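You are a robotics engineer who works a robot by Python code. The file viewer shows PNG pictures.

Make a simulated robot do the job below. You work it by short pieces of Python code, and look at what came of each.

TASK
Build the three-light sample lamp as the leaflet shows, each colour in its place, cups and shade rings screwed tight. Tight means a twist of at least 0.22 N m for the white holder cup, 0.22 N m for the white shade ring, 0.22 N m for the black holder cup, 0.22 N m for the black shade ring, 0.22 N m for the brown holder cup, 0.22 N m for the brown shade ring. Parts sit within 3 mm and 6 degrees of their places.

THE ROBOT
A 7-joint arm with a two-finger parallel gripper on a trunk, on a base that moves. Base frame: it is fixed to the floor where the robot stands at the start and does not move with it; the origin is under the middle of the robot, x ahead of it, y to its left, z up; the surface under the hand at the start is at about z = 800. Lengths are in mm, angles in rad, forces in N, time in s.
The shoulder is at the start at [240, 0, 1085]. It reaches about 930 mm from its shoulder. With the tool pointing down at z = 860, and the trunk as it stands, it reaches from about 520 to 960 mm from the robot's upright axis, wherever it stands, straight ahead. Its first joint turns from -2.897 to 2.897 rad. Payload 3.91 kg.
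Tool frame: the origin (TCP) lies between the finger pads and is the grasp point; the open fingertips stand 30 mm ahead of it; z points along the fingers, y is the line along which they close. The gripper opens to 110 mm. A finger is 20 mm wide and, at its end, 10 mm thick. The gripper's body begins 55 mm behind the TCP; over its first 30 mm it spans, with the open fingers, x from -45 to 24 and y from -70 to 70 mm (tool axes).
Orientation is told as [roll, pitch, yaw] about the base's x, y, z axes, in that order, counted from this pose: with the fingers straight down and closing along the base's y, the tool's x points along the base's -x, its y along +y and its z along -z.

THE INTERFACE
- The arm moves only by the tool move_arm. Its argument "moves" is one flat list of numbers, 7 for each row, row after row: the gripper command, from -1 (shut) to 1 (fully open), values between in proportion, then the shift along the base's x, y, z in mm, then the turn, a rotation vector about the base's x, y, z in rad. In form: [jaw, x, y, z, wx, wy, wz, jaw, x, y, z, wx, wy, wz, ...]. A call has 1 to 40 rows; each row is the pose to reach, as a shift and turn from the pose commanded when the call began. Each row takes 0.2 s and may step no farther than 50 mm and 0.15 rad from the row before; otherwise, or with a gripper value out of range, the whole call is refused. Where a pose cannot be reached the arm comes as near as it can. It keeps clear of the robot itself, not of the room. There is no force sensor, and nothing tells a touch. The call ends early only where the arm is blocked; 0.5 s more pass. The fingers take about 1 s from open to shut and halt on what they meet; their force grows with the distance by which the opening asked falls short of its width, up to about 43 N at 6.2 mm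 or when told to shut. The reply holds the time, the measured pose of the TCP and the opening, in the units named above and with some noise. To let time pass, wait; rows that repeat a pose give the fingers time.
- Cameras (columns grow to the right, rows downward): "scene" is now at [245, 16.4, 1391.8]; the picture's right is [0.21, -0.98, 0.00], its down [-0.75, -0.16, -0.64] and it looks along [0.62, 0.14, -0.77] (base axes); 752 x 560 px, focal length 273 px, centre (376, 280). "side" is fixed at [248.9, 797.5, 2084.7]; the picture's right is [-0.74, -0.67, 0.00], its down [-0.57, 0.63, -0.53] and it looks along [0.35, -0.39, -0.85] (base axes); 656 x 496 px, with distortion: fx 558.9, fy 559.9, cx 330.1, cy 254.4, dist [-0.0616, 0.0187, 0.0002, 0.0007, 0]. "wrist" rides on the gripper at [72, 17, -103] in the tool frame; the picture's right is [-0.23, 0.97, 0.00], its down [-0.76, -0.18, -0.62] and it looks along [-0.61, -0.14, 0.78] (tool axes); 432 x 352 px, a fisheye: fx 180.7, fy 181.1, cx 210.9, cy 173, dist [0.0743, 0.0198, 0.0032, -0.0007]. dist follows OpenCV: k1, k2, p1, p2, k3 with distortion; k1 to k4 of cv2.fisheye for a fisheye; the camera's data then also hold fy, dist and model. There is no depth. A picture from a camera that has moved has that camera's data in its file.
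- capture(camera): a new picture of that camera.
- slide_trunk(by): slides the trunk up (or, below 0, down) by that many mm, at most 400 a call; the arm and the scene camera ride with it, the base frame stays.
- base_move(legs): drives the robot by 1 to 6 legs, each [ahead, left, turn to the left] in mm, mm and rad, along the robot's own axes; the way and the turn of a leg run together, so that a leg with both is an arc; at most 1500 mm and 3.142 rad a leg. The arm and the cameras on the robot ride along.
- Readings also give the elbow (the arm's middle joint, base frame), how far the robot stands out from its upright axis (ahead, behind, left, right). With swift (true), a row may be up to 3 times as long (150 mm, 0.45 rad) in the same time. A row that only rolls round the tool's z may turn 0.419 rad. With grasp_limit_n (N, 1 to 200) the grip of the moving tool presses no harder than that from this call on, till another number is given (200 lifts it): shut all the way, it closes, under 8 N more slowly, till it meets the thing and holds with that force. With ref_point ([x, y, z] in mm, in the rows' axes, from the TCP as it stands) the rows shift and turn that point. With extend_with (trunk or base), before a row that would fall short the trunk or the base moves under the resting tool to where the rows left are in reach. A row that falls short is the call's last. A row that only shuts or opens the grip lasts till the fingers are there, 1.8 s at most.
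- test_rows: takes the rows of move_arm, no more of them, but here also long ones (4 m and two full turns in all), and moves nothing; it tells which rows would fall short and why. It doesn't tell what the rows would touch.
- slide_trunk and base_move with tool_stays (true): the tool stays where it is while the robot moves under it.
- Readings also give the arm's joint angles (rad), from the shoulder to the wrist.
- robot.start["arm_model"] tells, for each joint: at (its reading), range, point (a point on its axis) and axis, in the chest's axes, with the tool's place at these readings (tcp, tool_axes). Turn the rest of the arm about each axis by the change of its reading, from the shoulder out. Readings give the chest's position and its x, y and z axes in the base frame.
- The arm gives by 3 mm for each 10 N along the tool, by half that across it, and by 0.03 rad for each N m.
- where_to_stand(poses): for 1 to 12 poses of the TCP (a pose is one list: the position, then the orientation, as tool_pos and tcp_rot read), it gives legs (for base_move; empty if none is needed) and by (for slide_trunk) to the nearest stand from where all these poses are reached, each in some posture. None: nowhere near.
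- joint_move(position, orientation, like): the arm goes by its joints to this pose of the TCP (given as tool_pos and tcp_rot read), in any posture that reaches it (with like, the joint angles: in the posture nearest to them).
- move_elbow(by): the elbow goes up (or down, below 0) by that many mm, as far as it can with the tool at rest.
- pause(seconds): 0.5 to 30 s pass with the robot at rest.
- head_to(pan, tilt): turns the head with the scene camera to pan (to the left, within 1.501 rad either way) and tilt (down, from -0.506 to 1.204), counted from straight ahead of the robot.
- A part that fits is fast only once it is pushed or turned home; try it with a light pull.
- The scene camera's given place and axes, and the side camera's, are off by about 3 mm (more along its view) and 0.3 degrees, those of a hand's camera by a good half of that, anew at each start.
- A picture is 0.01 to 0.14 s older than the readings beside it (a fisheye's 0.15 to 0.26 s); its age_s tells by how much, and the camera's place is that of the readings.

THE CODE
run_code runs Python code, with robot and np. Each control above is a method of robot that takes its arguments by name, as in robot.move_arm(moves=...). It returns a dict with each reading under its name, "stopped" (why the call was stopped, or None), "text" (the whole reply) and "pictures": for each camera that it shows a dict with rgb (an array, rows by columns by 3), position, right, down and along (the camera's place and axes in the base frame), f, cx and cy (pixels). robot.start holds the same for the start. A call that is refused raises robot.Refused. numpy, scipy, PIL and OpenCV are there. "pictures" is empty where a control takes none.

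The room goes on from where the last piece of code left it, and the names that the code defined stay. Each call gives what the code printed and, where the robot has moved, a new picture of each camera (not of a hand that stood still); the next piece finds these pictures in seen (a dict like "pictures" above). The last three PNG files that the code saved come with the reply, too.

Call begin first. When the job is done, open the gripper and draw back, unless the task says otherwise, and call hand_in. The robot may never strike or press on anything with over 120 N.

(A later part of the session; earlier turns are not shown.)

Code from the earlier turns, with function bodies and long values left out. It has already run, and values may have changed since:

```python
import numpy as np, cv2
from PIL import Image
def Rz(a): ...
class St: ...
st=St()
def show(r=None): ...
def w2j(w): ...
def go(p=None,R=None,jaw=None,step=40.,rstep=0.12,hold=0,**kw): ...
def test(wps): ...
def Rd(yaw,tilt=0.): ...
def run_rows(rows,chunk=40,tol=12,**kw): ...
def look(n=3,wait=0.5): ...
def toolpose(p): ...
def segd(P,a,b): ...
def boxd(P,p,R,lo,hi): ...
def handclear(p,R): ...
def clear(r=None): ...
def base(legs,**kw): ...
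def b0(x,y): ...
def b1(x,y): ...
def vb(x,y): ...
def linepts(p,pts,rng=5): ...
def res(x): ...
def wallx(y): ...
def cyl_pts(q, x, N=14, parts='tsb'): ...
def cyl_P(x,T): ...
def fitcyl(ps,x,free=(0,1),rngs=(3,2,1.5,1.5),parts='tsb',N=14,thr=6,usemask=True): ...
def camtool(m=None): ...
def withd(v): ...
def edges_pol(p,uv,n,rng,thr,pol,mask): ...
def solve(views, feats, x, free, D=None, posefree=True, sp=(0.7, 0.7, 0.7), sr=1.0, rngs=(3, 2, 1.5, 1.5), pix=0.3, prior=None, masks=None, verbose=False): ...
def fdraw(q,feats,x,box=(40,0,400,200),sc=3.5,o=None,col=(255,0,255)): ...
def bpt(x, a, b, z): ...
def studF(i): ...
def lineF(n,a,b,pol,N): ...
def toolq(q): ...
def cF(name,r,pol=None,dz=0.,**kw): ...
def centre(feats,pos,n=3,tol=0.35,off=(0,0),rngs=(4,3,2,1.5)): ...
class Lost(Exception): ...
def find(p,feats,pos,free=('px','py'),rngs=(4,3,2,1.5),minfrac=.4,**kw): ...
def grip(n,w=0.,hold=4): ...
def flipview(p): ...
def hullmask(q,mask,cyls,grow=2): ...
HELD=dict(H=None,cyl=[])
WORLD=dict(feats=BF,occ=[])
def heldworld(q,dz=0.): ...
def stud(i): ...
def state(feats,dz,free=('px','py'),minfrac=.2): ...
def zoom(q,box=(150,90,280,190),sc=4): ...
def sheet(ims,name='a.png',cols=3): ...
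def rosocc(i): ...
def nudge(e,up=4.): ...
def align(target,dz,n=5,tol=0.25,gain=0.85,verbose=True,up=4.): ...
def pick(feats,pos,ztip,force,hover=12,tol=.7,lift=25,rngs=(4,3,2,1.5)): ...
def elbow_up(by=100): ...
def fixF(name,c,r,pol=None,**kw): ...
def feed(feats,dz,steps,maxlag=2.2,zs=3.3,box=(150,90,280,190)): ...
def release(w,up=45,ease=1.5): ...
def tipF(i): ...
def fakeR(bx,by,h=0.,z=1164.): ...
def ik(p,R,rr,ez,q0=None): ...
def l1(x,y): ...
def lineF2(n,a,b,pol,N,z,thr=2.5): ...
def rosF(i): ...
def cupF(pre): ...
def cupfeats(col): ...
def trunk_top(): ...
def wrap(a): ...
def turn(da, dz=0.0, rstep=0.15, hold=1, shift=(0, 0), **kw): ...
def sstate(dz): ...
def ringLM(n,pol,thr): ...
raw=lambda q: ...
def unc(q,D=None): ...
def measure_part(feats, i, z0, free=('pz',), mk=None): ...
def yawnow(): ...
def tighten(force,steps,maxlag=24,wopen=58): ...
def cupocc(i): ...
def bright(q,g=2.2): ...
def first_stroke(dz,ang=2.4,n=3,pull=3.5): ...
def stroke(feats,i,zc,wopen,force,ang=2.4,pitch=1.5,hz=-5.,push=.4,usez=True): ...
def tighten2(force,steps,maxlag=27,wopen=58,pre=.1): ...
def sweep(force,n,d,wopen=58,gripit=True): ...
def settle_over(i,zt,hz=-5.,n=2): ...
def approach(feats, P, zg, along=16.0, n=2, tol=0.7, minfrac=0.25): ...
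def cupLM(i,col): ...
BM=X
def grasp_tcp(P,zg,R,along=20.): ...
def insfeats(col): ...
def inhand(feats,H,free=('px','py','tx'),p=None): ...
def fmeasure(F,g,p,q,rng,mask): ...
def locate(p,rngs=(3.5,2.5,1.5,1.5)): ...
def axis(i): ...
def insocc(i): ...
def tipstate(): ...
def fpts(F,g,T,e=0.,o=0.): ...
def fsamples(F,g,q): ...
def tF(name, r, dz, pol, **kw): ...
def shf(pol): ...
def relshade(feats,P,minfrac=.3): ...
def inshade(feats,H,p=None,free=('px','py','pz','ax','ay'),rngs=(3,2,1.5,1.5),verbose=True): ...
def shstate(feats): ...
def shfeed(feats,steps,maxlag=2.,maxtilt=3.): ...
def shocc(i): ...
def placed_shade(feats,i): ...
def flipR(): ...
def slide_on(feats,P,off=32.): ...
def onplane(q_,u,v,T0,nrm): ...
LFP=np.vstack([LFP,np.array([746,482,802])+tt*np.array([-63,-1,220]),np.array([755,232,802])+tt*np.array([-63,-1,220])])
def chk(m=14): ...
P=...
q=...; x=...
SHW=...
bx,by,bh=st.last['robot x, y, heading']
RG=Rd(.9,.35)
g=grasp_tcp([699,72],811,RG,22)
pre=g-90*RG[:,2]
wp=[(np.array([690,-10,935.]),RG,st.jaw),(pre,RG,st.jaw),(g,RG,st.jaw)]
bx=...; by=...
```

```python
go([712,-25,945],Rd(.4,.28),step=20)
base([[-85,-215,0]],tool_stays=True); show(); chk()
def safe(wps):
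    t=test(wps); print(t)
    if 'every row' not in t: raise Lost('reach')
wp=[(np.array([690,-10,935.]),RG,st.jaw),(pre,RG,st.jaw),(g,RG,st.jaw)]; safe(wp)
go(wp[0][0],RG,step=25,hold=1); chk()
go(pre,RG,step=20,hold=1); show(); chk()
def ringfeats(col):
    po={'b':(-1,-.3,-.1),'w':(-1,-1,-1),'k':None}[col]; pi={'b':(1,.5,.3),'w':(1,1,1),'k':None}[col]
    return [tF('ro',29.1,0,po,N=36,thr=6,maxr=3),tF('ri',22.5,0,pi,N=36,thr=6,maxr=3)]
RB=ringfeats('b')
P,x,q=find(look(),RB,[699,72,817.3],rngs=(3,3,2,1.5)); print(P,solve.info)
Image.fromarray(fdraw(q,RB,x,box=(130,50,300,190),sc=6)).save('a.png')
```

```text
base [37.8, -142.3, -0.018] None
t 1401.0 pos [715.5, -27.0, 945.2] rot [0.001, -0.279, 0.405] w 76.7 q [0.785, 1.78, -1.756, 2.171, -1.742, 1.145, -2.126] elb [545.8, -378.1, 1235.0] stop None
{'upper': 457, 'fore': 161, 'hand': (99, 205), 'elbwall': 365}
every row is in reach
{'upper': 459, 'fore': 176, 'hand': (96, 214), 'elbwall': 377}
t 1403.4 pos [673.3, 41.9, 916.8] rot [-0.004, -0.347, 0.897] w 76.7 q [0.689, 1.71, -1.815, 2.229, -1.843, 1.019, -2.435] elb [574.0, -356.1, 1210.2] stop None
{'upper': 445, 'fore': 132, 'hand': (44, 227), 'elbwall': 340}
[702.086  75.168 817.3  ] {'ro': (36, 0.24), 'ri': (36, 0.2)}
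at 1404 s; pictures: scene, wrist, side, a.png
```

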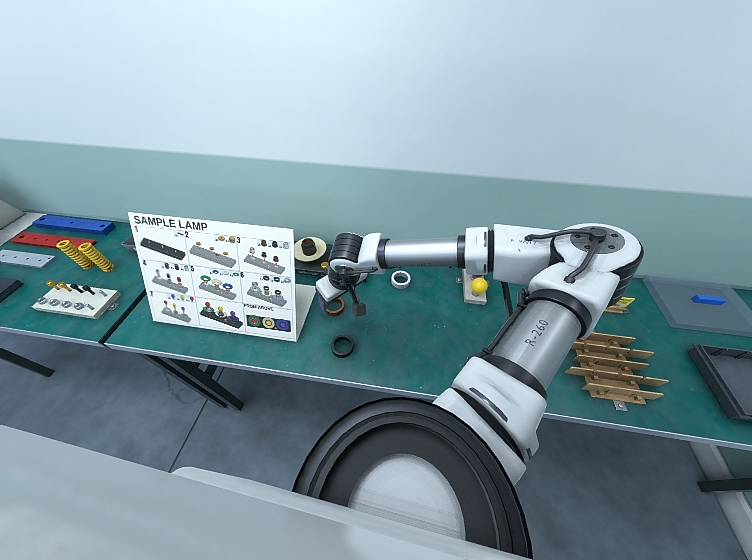

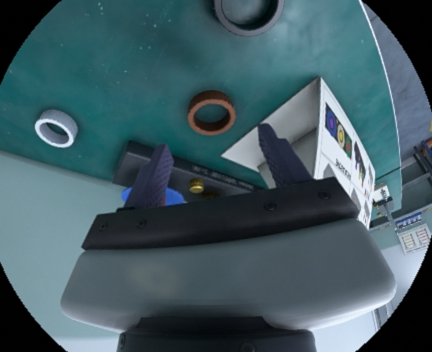

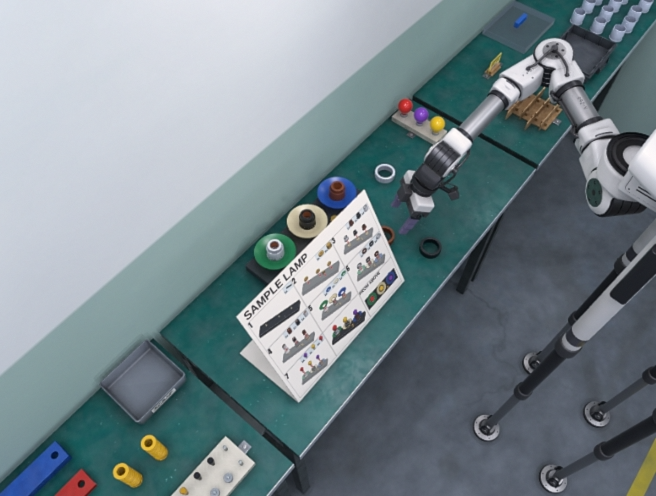

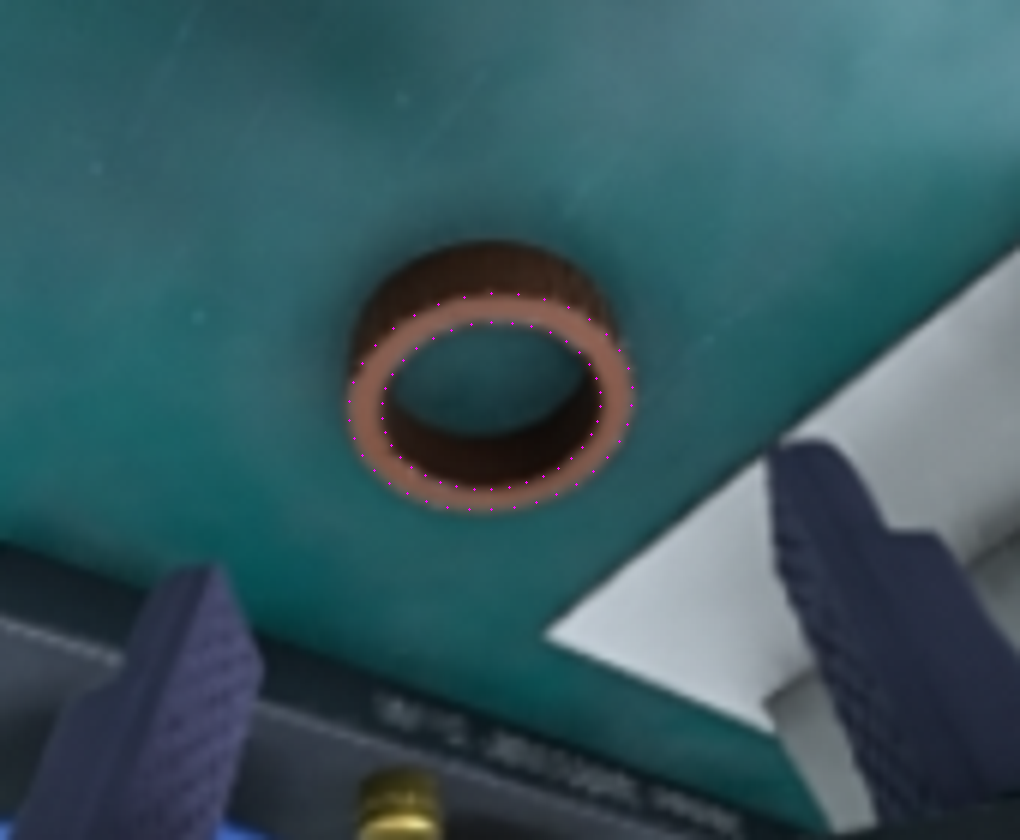

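```python
RG=Rd(1.15,.35); g=grasp_tcp(P,812,RG,22)
print([handclear(g-s*RG[:,2],RG) for s in(0,30,60,90)])
safe([(g-s*RG[:,2],RG,st.jaw) for s in(85,40,0)])
go(g-85*RG[:,2],RG,step=15,hold=1); chk()
go(g-30*RG[:,2],RG,step=15,hold=1); chk()
P,x,q=find(look(),RB,P); tp,tR=toolq(q); print(P,solve.info, 'off',tp-st.p)
g2=grasp_tcp(P,812,RG,22)-(tp-st.p)*[1,1,.5]
go(g2,RG,step=8,hold=1); chk()
P,x,q=approach(RB,P,812,along=22,n=1,tol=1.2)
grip(15); show(); z0=st.p[2]
go(st.p-25*RG[:,2],step=10,hold=1)
```

```text
[(28, 195), (34, 200), (49, 205), (58, 209)]
every row is in reach
{'upper': 445, 'fore': 128, 'hand': (56, 209), 'elbwall': 341}
{'upper': 427, 'fore': 99, 'hand': (31, 202), 'elbwall': 325}
[700.988  76.023 817.3  ] {'ro': (36, 0.25), 'ri': (36, 0.24)} off [-2.189  2.153 -1.387]
{'upper': 418, 'fore': 88, 'hand': (28, 196), 'elbwall': 318}
part [701.048  74.645 817.3  ] e [-0.826  0.344  0.254] {'ro': (36, 0.3), 'ri': (36, 0.29)}
t 1411.0 pos [699.1, 66.7, 833.4] rot [-0.002, -0.347, 1.148] w 57.3 q [0.586, 1.593, -1.946, 2.028, -1.852, 0.897, -2.78] elb [594.6, -323.7, 1150.1] stop None
at 1412 s; pictures: scene, wrist, side
```

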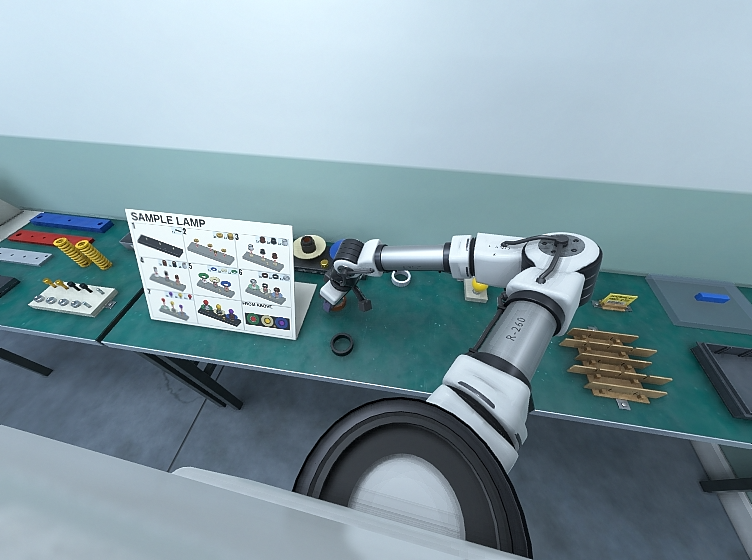

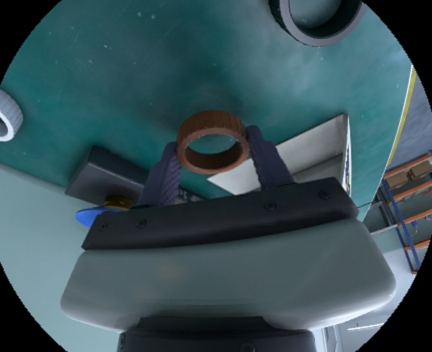

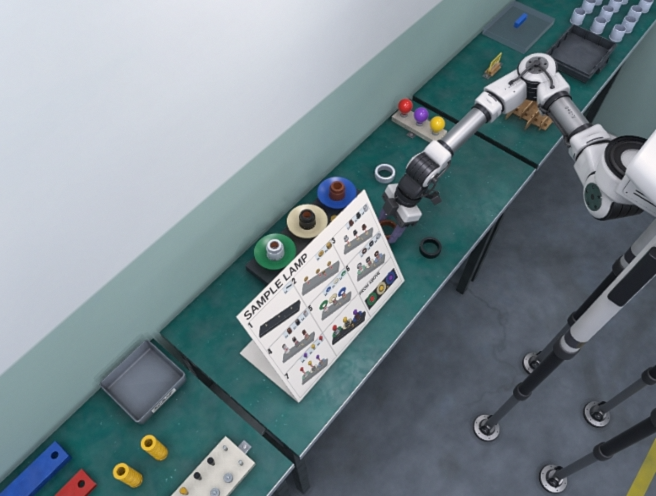

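```python
go(st.p+[5,-50,15],step=15); R2_=Rd(.2,.35)
d=grasp_tcp([745,-35],812,R2_,22); d[2]=z0
safe([(d+[0,0,30],R2_,st.jaw),(d,R2_,st.jaw)])
go(d+[0,0,30],R2_,step=20,hold=1); chk()
go(d+[0,0,5],step=10,hold=1); show(); go(d+[0,0,-.8],step=3,hold=2); show()
run_rows([(st.p,st.R,w2j(76))]*3)
go(st.p-55*st.R[:,2],step=15,hold=1)
PB,x,q=find(look(),RB,[745,-35,817.3],rngs=(5,3,2,1.5)); print(PB,solve.info)
safe([(np.array([590,10,900.]),Rd(0),st.jaw),(np.array([585,15,838.]),Rd(0),st.jaw)])
go([640,-20,905],Rd(0),step=25); go([588,12,890],step=20,hold=1); chk()
p=look(); RK=ringfeats('k')
PK,x,q=find(p,RK,[585,15,817.3],rngs=(3,3,2,1.5)); print(PK,solve.info)
Image.fromarray(fdraw(q,RK,x,box=(130,50,300,190),sc=6)).save('a.png')
```

```text
every row is in reach
{'upper': 444, 'fore': 143, 'hand': (117, 202), 'elbwall': 354}
t 1416.4 pos [736.2, -36.0, 838.6] rot [-0.002, -0.346, 0.207] w 57.3 q [0.747, 1.607, -1.922, 2.103, -2.072, 1.131, -1.861] elb [559.7, -371.6, 1149.3] stop None
t 1417.3 pos [736.3, -36.1, 833.4] rot [-0.004, -0.345, 0.207] w 57.3 q [0.744, 1.599, -1.932, 2.096, -2.084, 1.126, -1.857] elb [563.2, -369.6, 1144.1] stop None
[741.791 -35.172 817.3  ] {'ro': (36, 0.19), 'ri': (36, 0.23)}
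every row is in reach
{'upper': 429, 'fore': 131, 'hand': (62, 318), 'elbwall': 328}
[583.444  17.137 817.3  ] {'ro': (34, 0.49), 'ri': (34, 0.34)}
at 1423 s; pictures: scene, wrist, side, a.png
```

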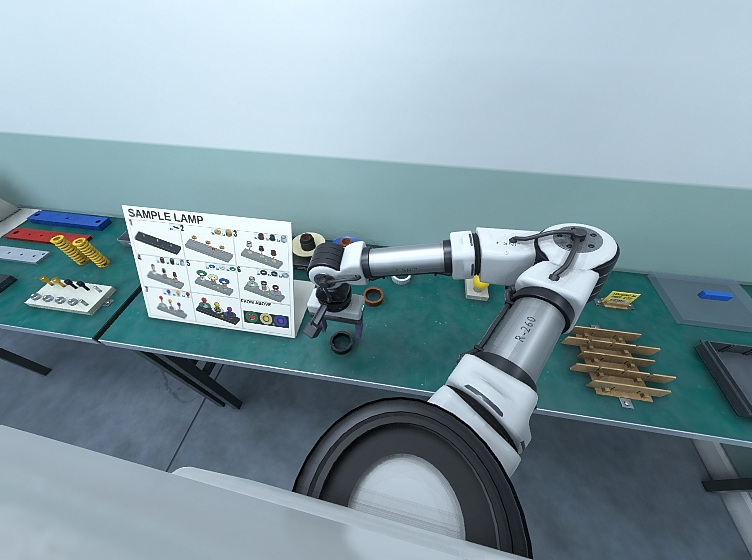

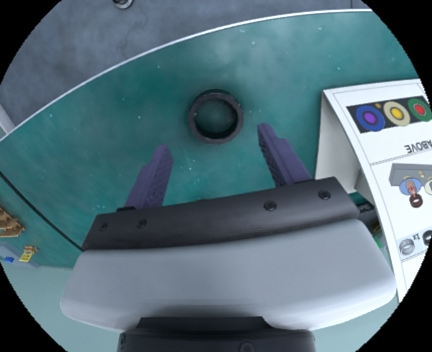

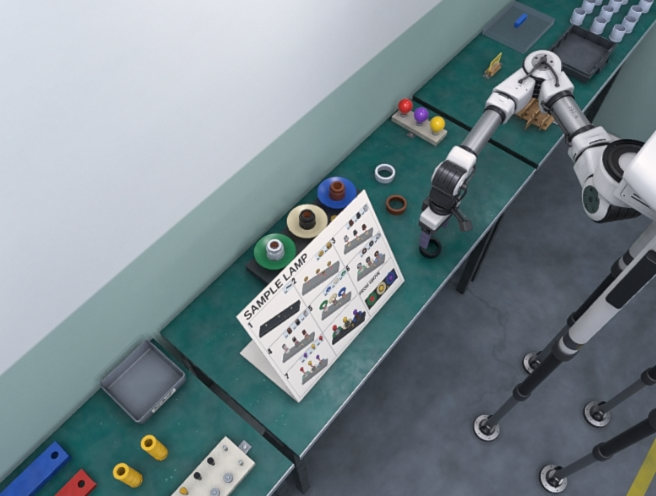

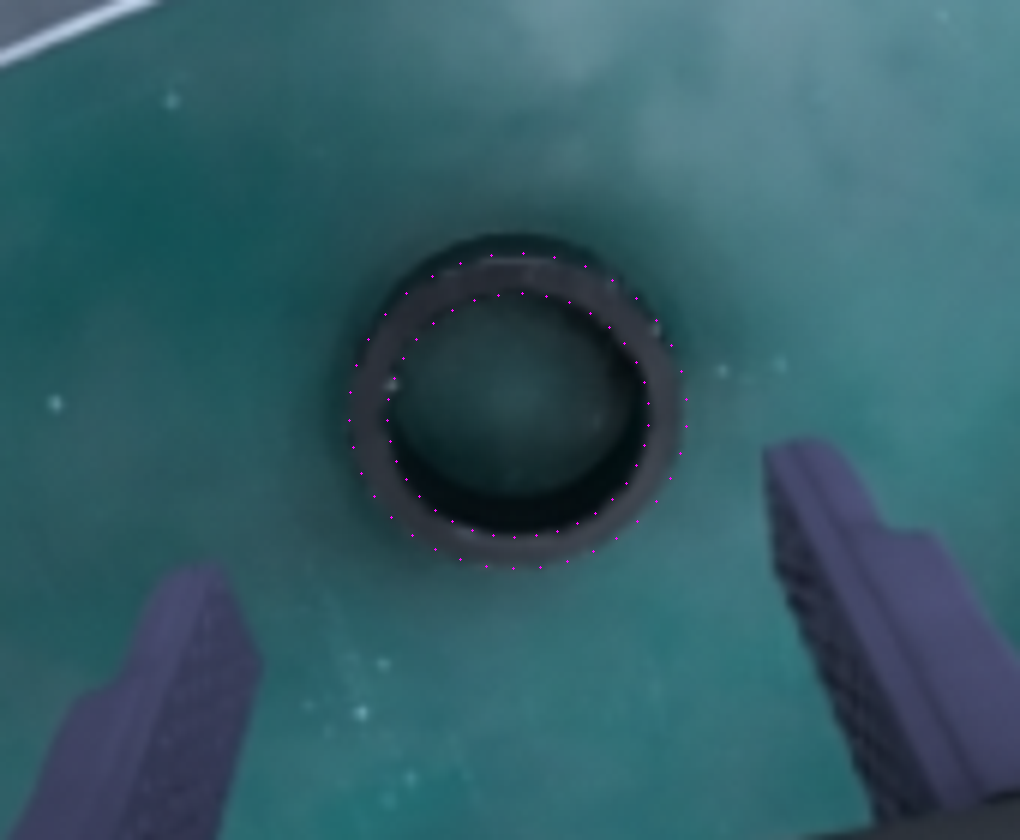

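```python
def ringfeats(col,bg=None):
    po={'b':(-1,-.3,-.1),'w':(-1,-1,-1),'k':(-1,.4,0)}[col]; pi={'b':(1,.5,.3),'w':(1,1,1),'k':(1,-.2,0)}[col]
    return [tF('ro',29.1,0,po,N=36,thr=4,maxr=3),tF('ri',22.5,0,pi,N=36,thr=4,maxr=3)]
RK=ringfeats('k')
H,x,q=pick(RK,PK,808.8,18,hover=10,lift=30)
x,qq=inshade(RK,H)
Image.fromarray(fdraw(qq,RK,x,box=(130,70,300,200),sc=6)).save('a.png')
```

```text
part [582.622  16.535 817.3  ] tip [581.148  15.733 827.386] err [  1.474   0.802 -10.086] {'ro': (28, 0.49), 'ri': (36, 0.35)}
part [583.833  17.308 817.3  ] tip [583.569  17.027 828.413] err [  0.264   0.281 -11.113] {'ro': (30, 0.54), 'ri': (36, 0.46)}
before grip [  0.434   0.165 -21.536] tip 808.8372709639597 808.4
t 1429.3 pos [584.0, 16.9, 838.3] rot [0.0, 0.003, 0.0] w 57.1 q [0.597, 1.607, -1.906, 2.285, -1.763, 1.293, -1.454] elb [591.5, -328.8, 1150.0] stop None
('px', 'py', 'pz') [ -0.401   0.803 -19.143] {'ro': (18, 0.22), 'ri': (30, 0.85)}
('px', 'py') [  0.51    0.432 -21.536] {'ro': (18, 0.67), 'ri': (33, 0.9)}
{'px': -0.97, 'py': 0.66, 'pz': -17.73, 'ax': -1.01, 'ay': 0.67, 'sc': 0.0} {'ro': (18, 0.09), 'ri': (23, 0.95)} [0.379 0.145 0.734 0.561 0.791]
at 1431 s; pictures: scene, wrist, side, a.png
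```

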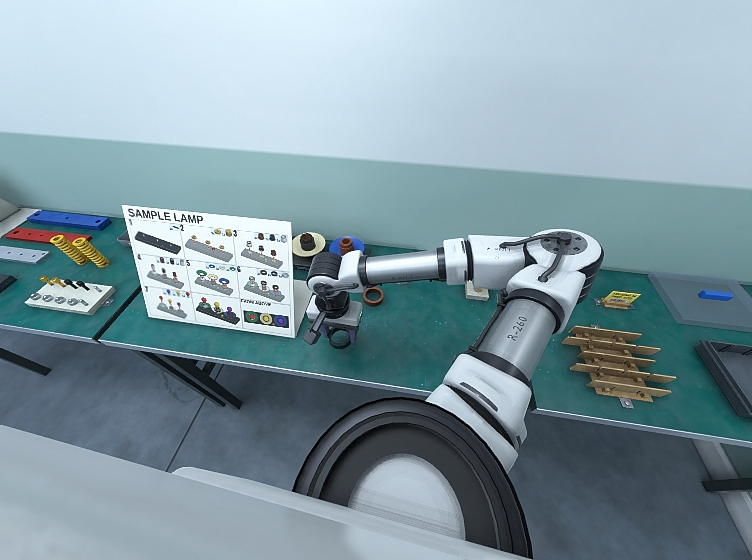

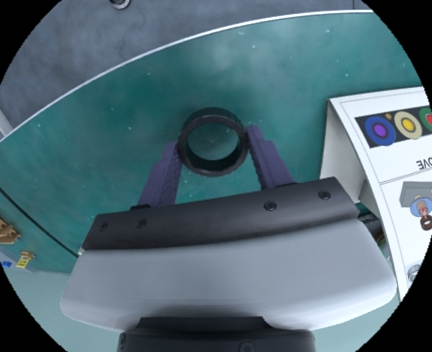

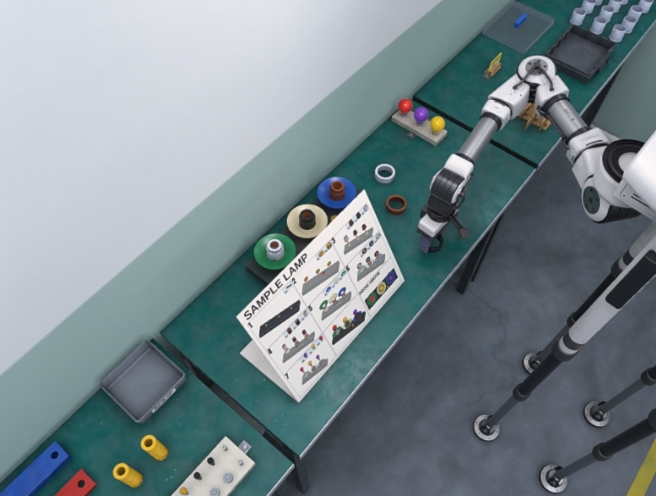

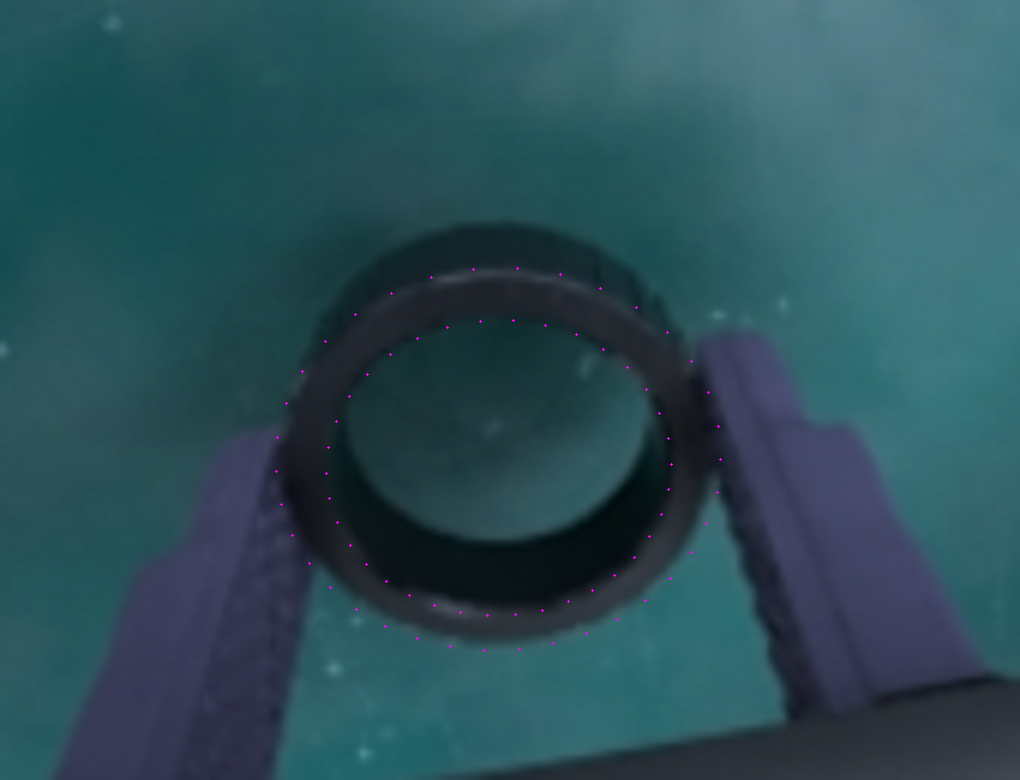

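```python
def ringsil(pol,thr=4):
    pol=np.array(pol,float)
    return [tF('to',29.1,0,tuple(pol),N=20,arc=(2.0,4.28),thr=thr,maxr=3),tF('bo',29.0,-17.7,tuple(pol),N=18,arc=(-1.,1.),thr=thr,maxr=3),
            tF('bi',22.6,-17.7,tuple(-pol),N=18,arc=(2.0,4.28),thr=thr,maxr=3),tF('ti',22.6,0,tuple(-pol),N=16,arc=(-1.1,1.1),thr=thr,maxr=3)]
RKs=ringsil((0,1,1))
HELD.update(ax=0.,ay=0.); p=look(4)
x,qq=inshade(RKs,[.4,.3,-21.3],p=p)
x,qq=inshade(RKs,[.4,.3,-21.3],p=p,free=('px','py','pz'))
x,qq=inshade(RKs,[.4,.3,-21.3],p=p,free=('px','py','ay'))
Image.fromarray(fdraw(qq,RKs,x,box=(130,70,300,200),sc=6)).save('a.png')
```

```text
{'px': 0.55, 'py': 0.3, 'pz': -21.34, 'ax': -0.37, 'ay': 0.39, 'sc': 0.0} {'to': (18, 0.16), 'bo': (18, 0.15), 'bi': (18, 0.12), 'ti': (16, 0.2)} [0.122 0.117 0.277 0.347 0.249]
{'px': 0.61, 'py': 0.17, 'pz': -21.62, 'ax': 0.0, 'ay': 0.0, 'sc': 0.0} {'to': (18, 0.15), 'bo': (18, 0.16), 'bi': (18, 0.08), 'ti': (16, 0.29)} [0.119 0.081 0.209]
{'px': 0.53, 'py': 0.21, 'pz': -21.3, 'ax': 0.0, 'ay': 0.39, 'sc': 0.0} {'to': (18, 0.15), 'bo': (18, 0.12), 'bi': (18, 0.12), 'ti': (16, 0.18)} [0.06  0.075 0.189]
at 1432 s; pictures: scene, wrist, side, a.png
```

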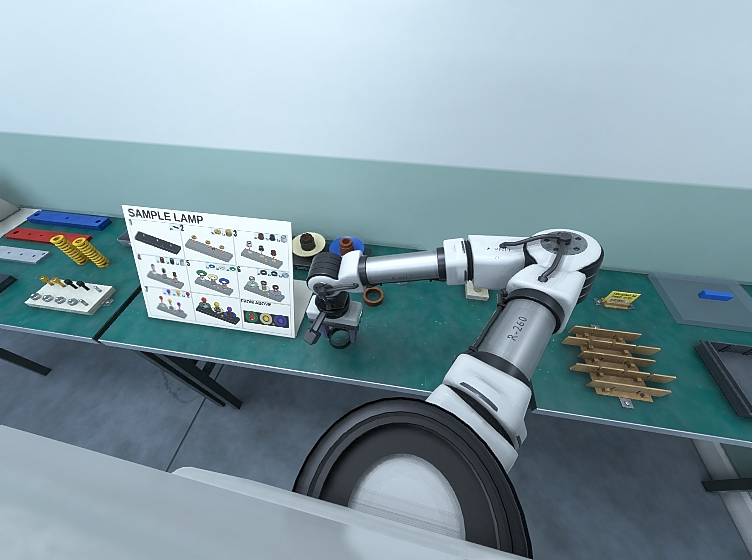

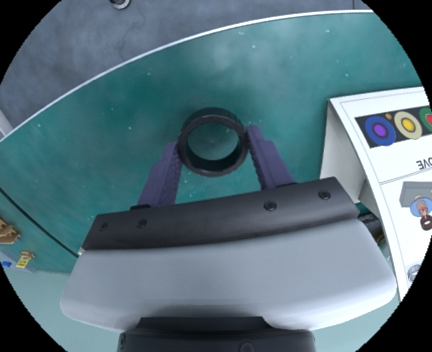

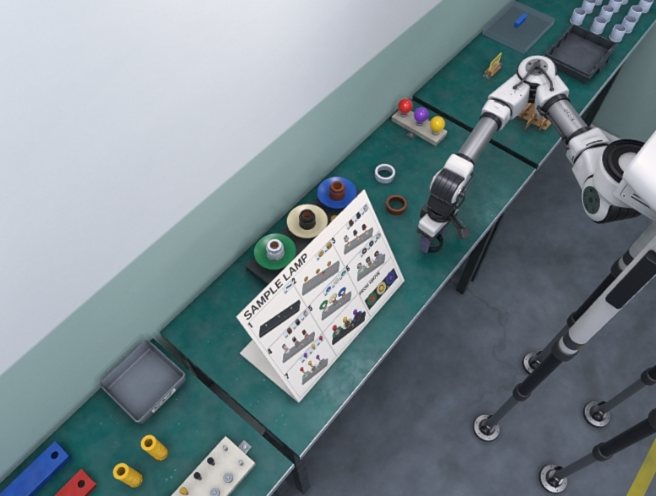

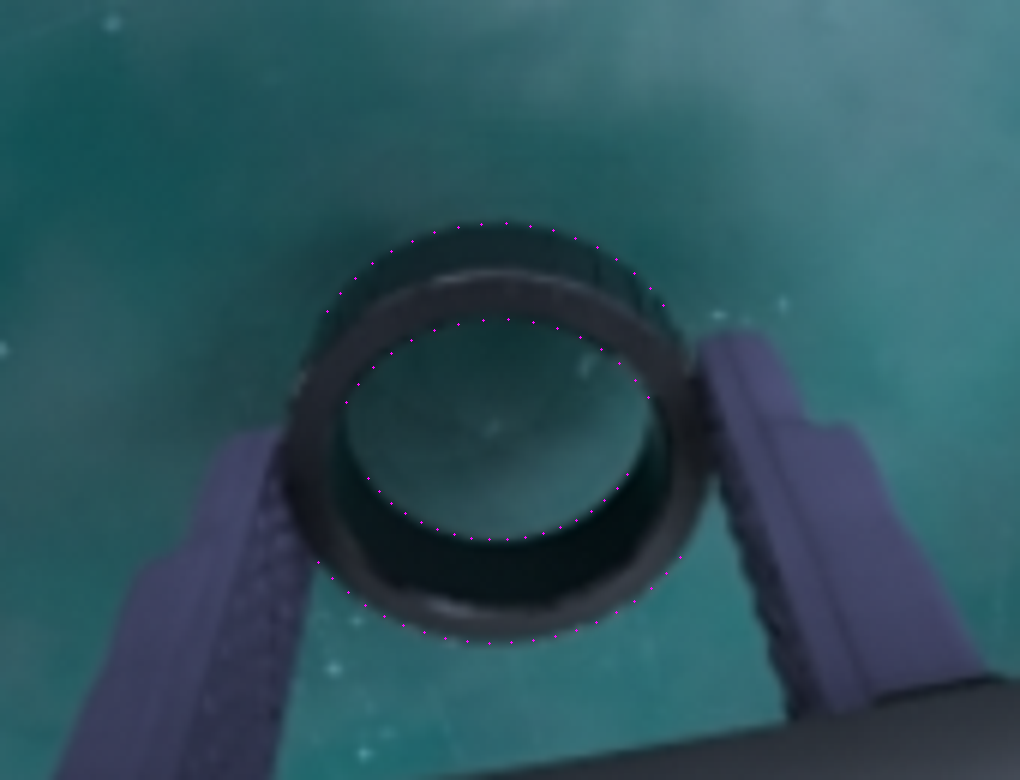

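```python
H=np.array([.5,.2,-21.4]); HELD.update(H=H,cyl=[(0,-17.8,29.5,29.5)])
for F in SHW.values(): F['noocc']=True
WORLD['feats']=WORLD['feats']+list(SHW.values())
go([600,-20,930],step=20); go([760,-60,975],step=30,hold=1); chk()
bx,by,bh=st.last['robot x, y, heading']; d=Rz(-bh)@np.array([126-bx,71-by,0])
base([[d[0],d[1],0]],tool_stays=True); trunk_top(); go([850,20,975],Rd(0),step=30); elbow_up(100); chk()
a=axis(2); go([866,100,975],step=30); go([a[0],a[1],975],Rd(.4),step=25,hold=1); chk()
go([a[0],a[1],891+39.2+6],step=15,hold=1); chk()
q,W,e=align(axis(2),-17.8,n=3,tol=.6)
o=fdraw(q,WORLD['feats'],BM,box=(0,0,432,220),sc=3); Image.fromarray(o).save('a.png')
```

```text
{'upper': 444, 'fore': 181, 'hand': (137, 147), 'elbwall': 350}
base [123.3, 75.9, -0.018] None
trunk [267.1, 72.1, 1164.7]
elbow [584.4, -184.0, 1305.3] None
{'upper': 293, 'fore': 152, 'hand': (91, 52), 'elbwall': 323}
{'upper': 226, 'fore': 101, 'hand': (30, 31), 'elbwall': 228}
{'upper': 214, 'fore': 76, 'hand': (32, 29), 'elbwall': 220}
 held [866.312 200.9   897.863] err [ 0.171 -1.22 ] rpy [ -3.8   2.2 402.4] sd [0.171 0.154 0.135] {'foot': (44, 0.12), 'knob': (24, 0.19), 'front': (60, 0.2), 'whr': (11, 0.26), 'whri': (10, 0.08), 'sgreen': (20, 0.26), 'scream': (22, 0.1), 'sblue': (40, 0.36)}
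 held [866.41  199.671 899.027] err [0.073 0.009] rpy [ -3.8   1.1 402.4] sd [0.175 0.157 0.135]
at 1449 s; pictures: scene, wrist, side, a.png
```

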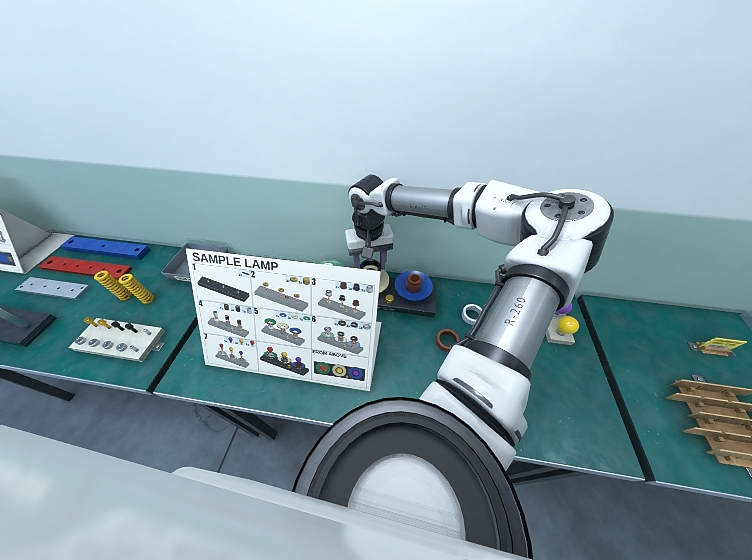

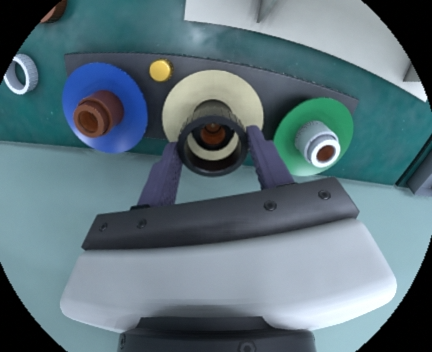

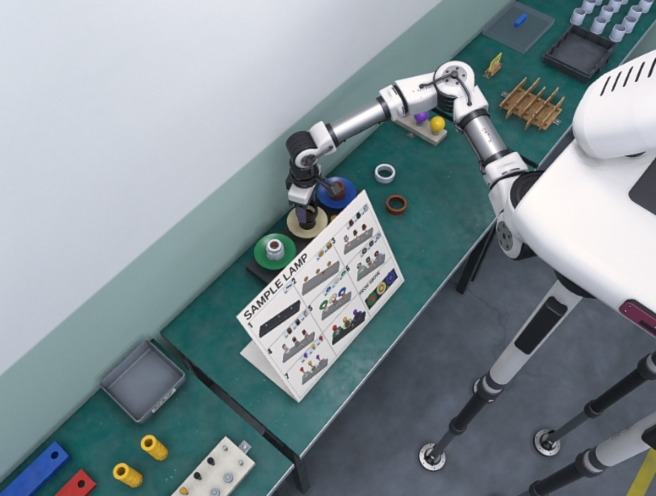

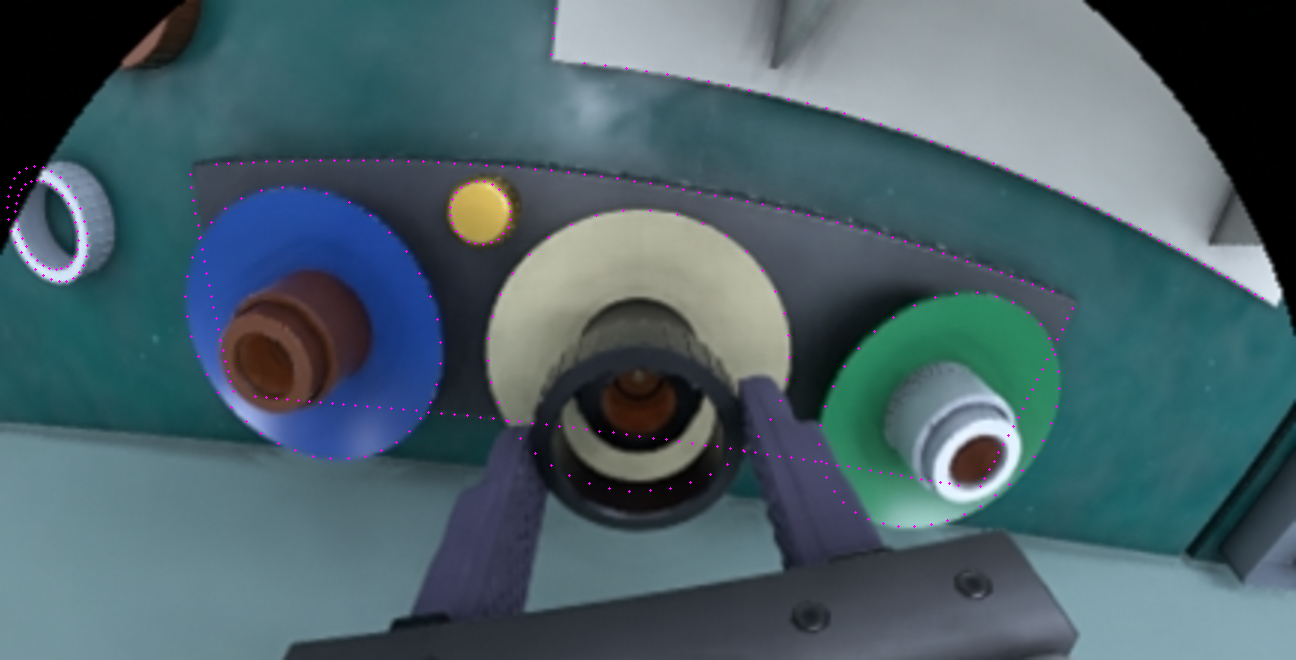

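```python
def rstate(feats,free=('px','py','ay')):
    p=look(); q=locate(p); tp,tR=toolq(q); W=heldworld(q,-17.8)
    x,qq=inshade(feats,HELD['H'],p=p,verbose=False,free=free,rngs=(2,1.5,1.5))
    Hn=np.array([x['px'],x['py'],x['pz']])
    print('bottom',np.round(W,2),'lag',np.round(tp-st.p,1),'dH',np.round(Hn-HELD['H'],1),'tilt %.1f'%x['ay'],'w',p['w'],{k:v[0] for k,v in solve.info.items()})
    return q,W,tp-st.p,x
def rfeed(feats,steps,maxlag=2.,maxtilt=3.):
    q,W,l0,x=rstate(feats); ims=[zoom(q,(130,65,300,200),3)]
    for d in steps:
        go(st.p+[0,0,-d],step=3,hold=1); q,W,l,x=rstate(feats); ims.append(zoom(q,(130,65,300,200),3))
        if l[2]-l0[2]>maxlag or abs(x['ay'])>maxtilt: print('  resistance'); break
    sheet(ims[-6:]); return q,W,x
go(st.p+[0,0,883-W[2]],step=6,hold=1)
q,W,e=align(axis(2),-17.8,n=4,tol=.35,up=3)
RKo=ringsil((1,1,1))[:2]
q,W,x=rfeed(RKo,[3,2,2,3,3,3,3,2,2,2,2,2,2,2,2])
```

```text
held [866.252 199.78  882.945] err [ 0.231 -0.1  ] rpy [ -5.3   1.4 402.8] sd [0.162 0.161 0.136] {'foot': (40, 0.15), 'knob': (24, 0.23), 'front': (60, 0.18), 'whr': (6, 0.3), 'sgreen': (21, 0.32), 'scream': (21, 0.22), 'sblue': (40, 0.49)}
bottom [866.23 199.76 882.98] lag [-0.8  0.9  2. ] dH [-3.8  0.1  0. ] tilt -9.7 w 57.1 {'to': 17, 'bo': 18}
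bottom [866.23 199.76 880.01] lag [-0.8  0.9  2. ] dH [-2.8  0.   0. ] tilt -6.9 w 57.1 {'to': 18, 'bo': 18}
  resistance
at 1452 s; pictures: scene, wrist, side, a.png
```

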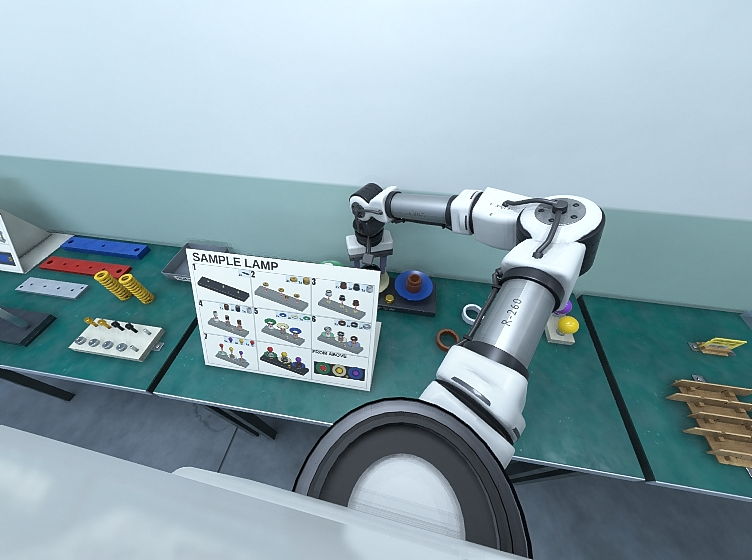

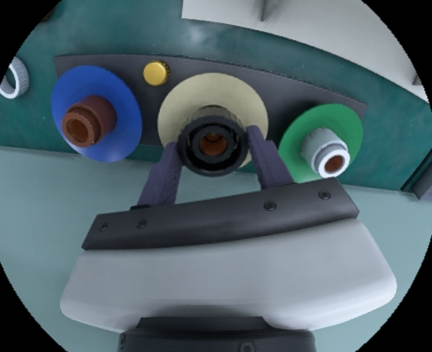

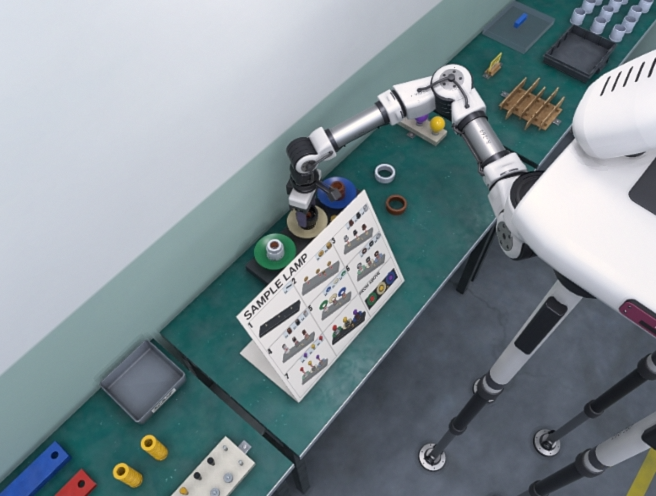

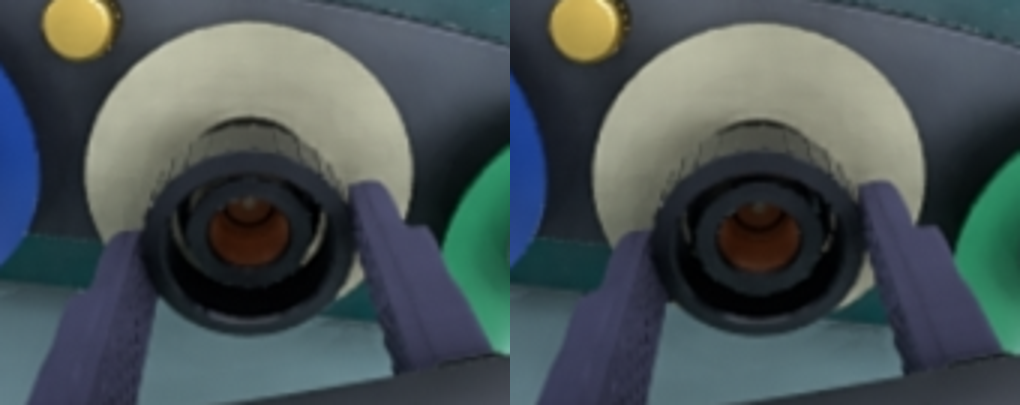

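```python
def rfeed(feats,steps,maxlag=2.,maxd=1.2):
    q,W,l0,x0=rstate(feats,('px','py')); ims=[zoom(q,(130,65,300,200),3)]
    for d in steps:
        go(st.p+[0,0,-d],step=3,hold=1); q,W,l,x=rstate(feats,('px','py')); ims.append(zoom(q,(130,65,300,200),3))
        if l[2]-l0[2]>maxlag or abs(x['px']-x0['px'])>maxd: print('  resistance'); break
    sheet(ims[-6:]); return q,W,x
RKo=ringsil((1,1,1))[:1]
q,W,x=rfeed(RKo,[2,2,3,3,3,3,2,2,2,2,2,2,2,2])
```

```text
bottom [866.22 199.76 880.01] lag [-0.9  0.9  2. ] dH [-0.3 -0.1  0. ] tilt 0.0 w 57.1 {'to': 18}
bottom [866.27 199.7  877.76] lag [-0.8  0.9  1.8] dH [-0.3 -0.1  0. ] tilt 0.0 w 57.1 {'to': 18}
bottom [867.22 199.32 875.68] lag [0.2 0.5 1.7] dH [-0.3 -0.   0. ] tilt 0.0 w 57.1 {'to': 18}
bottom [866.33 198.99 872.65] lag [-0.7  0.2  1.7] dH [-0.4  0.   0. ] tilt 0.0 w 57.1 {'to': 18}
bottom [866.36 199.03 869.61] lag [-0.6  0.2  1.6] dH [-0.3 -0.   0. ] tilt 0.0 w 57.1 {'to': 18}
bottom [866.35 199.05 866.16] lag [-0.7  0.2  1.2] dH [-0.3 -0.   0. ] tilt 0.0 w 57.1 {'to': 18}
bottom [866.29 199.41 863.73] lag [-0.7  0.6  1.8] dH [-0.3 -0.   0. ] tilt 0.0 w 57.1 {'to': 18}
bottom [866.22 199.59 861.51] lag [-0.8  0.8  1.5] dH [-0.3 -0.   0. ] tilt 0.0 w 57.1 {'to': 18}
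bottom [866.26 200.   859.7 ] lag [-0.8  1.1  1.7] dH [-0.4  0.   0. ] tilt 0.0 w 57.1 {'to': 18}
bottom [866.27 200.01 859.66] lag [-0.7  1.1  3.7] dH [-0.4  0.   0. ] tilt 0.0 w 57.1 {'to': 18}
bottom [866.27 200.01 859.67] lag [-0.8  1.1  5.7] dH [-0.4  0.   0. ] tilt 0.0 w 57.1 {'to': 18}
  resistance
at 1462 s; pictures: scene, wrist, side, a.png
```

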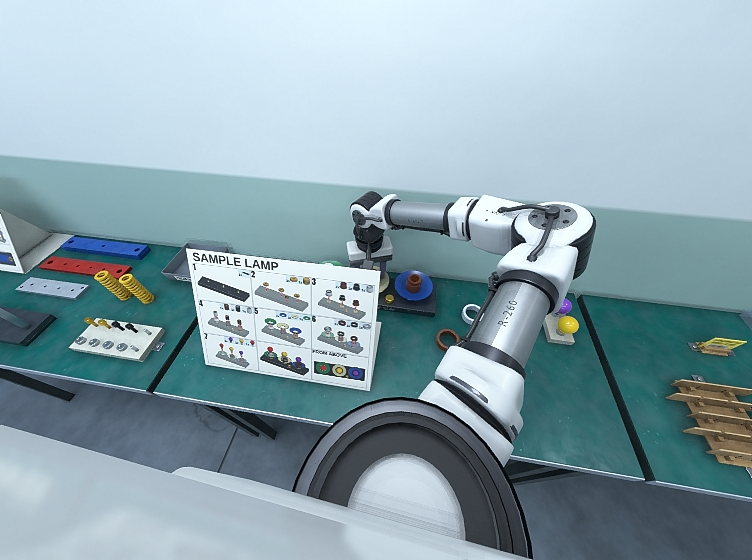

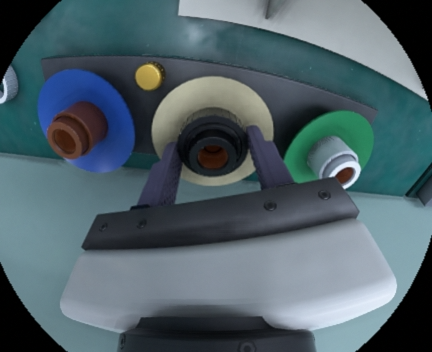

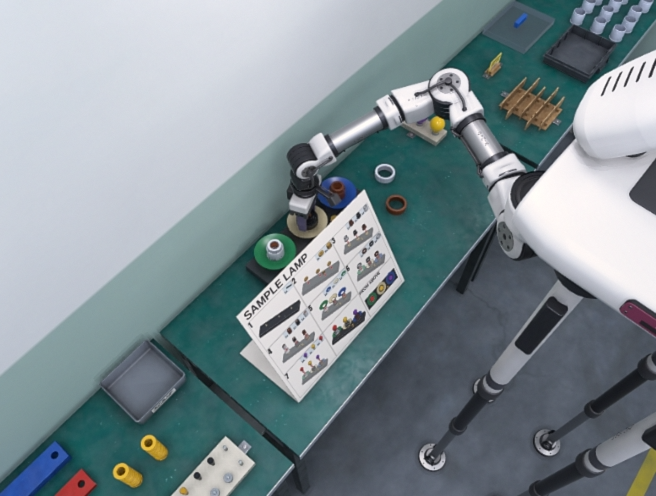

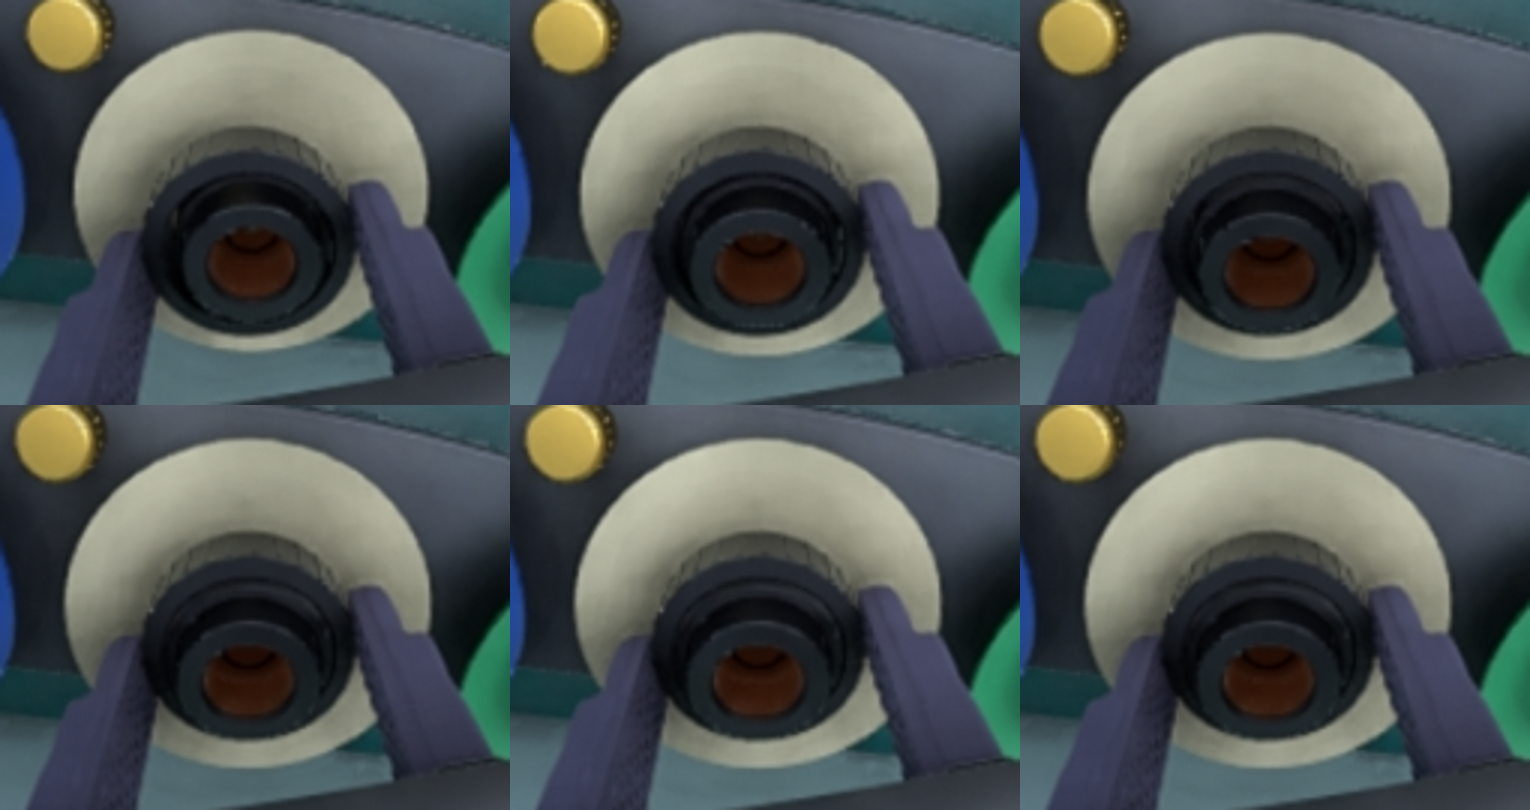

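```python
for i in(1,2,3): print(i,[(y_,handclear(np.r_[axis(i)[:2],892],Rd(y_))) for y_ in(.55,.3,0,-.5,-1,-1.3,-1.57,-1.7,-1.85)])
go(st.p+[0,0,1.2],hold=1)
LOG=[]
for k in range(3):
    turn(-2.15/3); q,W,lag,yl=sstate(-17.8)
    if yl>22: break
chk(10)
z1=W[2]; go(st.p+[0,0,lag[2]-1.7+2.5],step=2,hold=1); q,W,lag,yl=sstate(-17.8); print('rose',W[2]-z1)
go(st.p+[0,0,-2.5],step=2,hold=1)
sheet([zoom(q_,(60,20,380,220),1.6) for q_ in LOG],cols=2)
```

```text
1 [(0.55, (45, 21)), (0.3, (45, 29)), (0, (51, 29)), (-0.5, (61, 20)), (-1, (81, 11)), (-1.3, (81, 16)), (-1.57, (82, 24)), (-1.7, (79, 21)), (-1.85, (75, 20))]
2 [(0.55, (43, 22)), (0.3, (43, 30)), (0, (50, 30)), (-0.5, (59, 21)), (-1, (80, 12)), (-1.3, (70, 17)), (-1.57, (61, 25)), (-1.7, (60, 23)), (-1.85, (60, 21))]
3 [(0.55, (97, 24)), (0.3, (78, 32)), (0, (60, 32)), (-0.5, (67, 23)), (-1, (87, 14)), (-1.3, (99, 19)), (-1.57, (96, 27)), (-1.7, (95, 24)), (-1.85, (97, 23))]
yaw -0.32 held [866.19 200.03 859.42] lag [-0.8  1.1  4.2] tilt [-3.   0.9] yawlag 2.6 (read 3) w 57.1 D [-1.   1.3  1.6] n 220
yaw -1.03 held [866.16 199.71 858.61] lag [-0.8  0.8  3.4] tilt [-3.4 -2.3] yawlag 1.6 (read 2) w 57.1 D [ 0.2  0.9 -0. ] n 94
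yaw -1.75 held [865.92 199.7  858.14] lag [-0.9  0.8  3. ] tilt [-2.9 -4.1] yawlag 3.0 (read 2) w 57.1 D [ 0.4  2.4 -1. ] n 98
{'upper': 208, 'fore': 60, 'hand': (61, 22), 'elbwall': 214}
yaw -1.75 held [865.94 199.71 858.16] lag [-0.9  0.8 -0.8] tilt [-2.9 -4.8] yawlag 2.8 (read 2) w 57.1 D [ 0.5  2.5 -1. ] n 98
rose 0.027103161167019607
at 1470 s; pictures: scene, wrist, side, a.png
```

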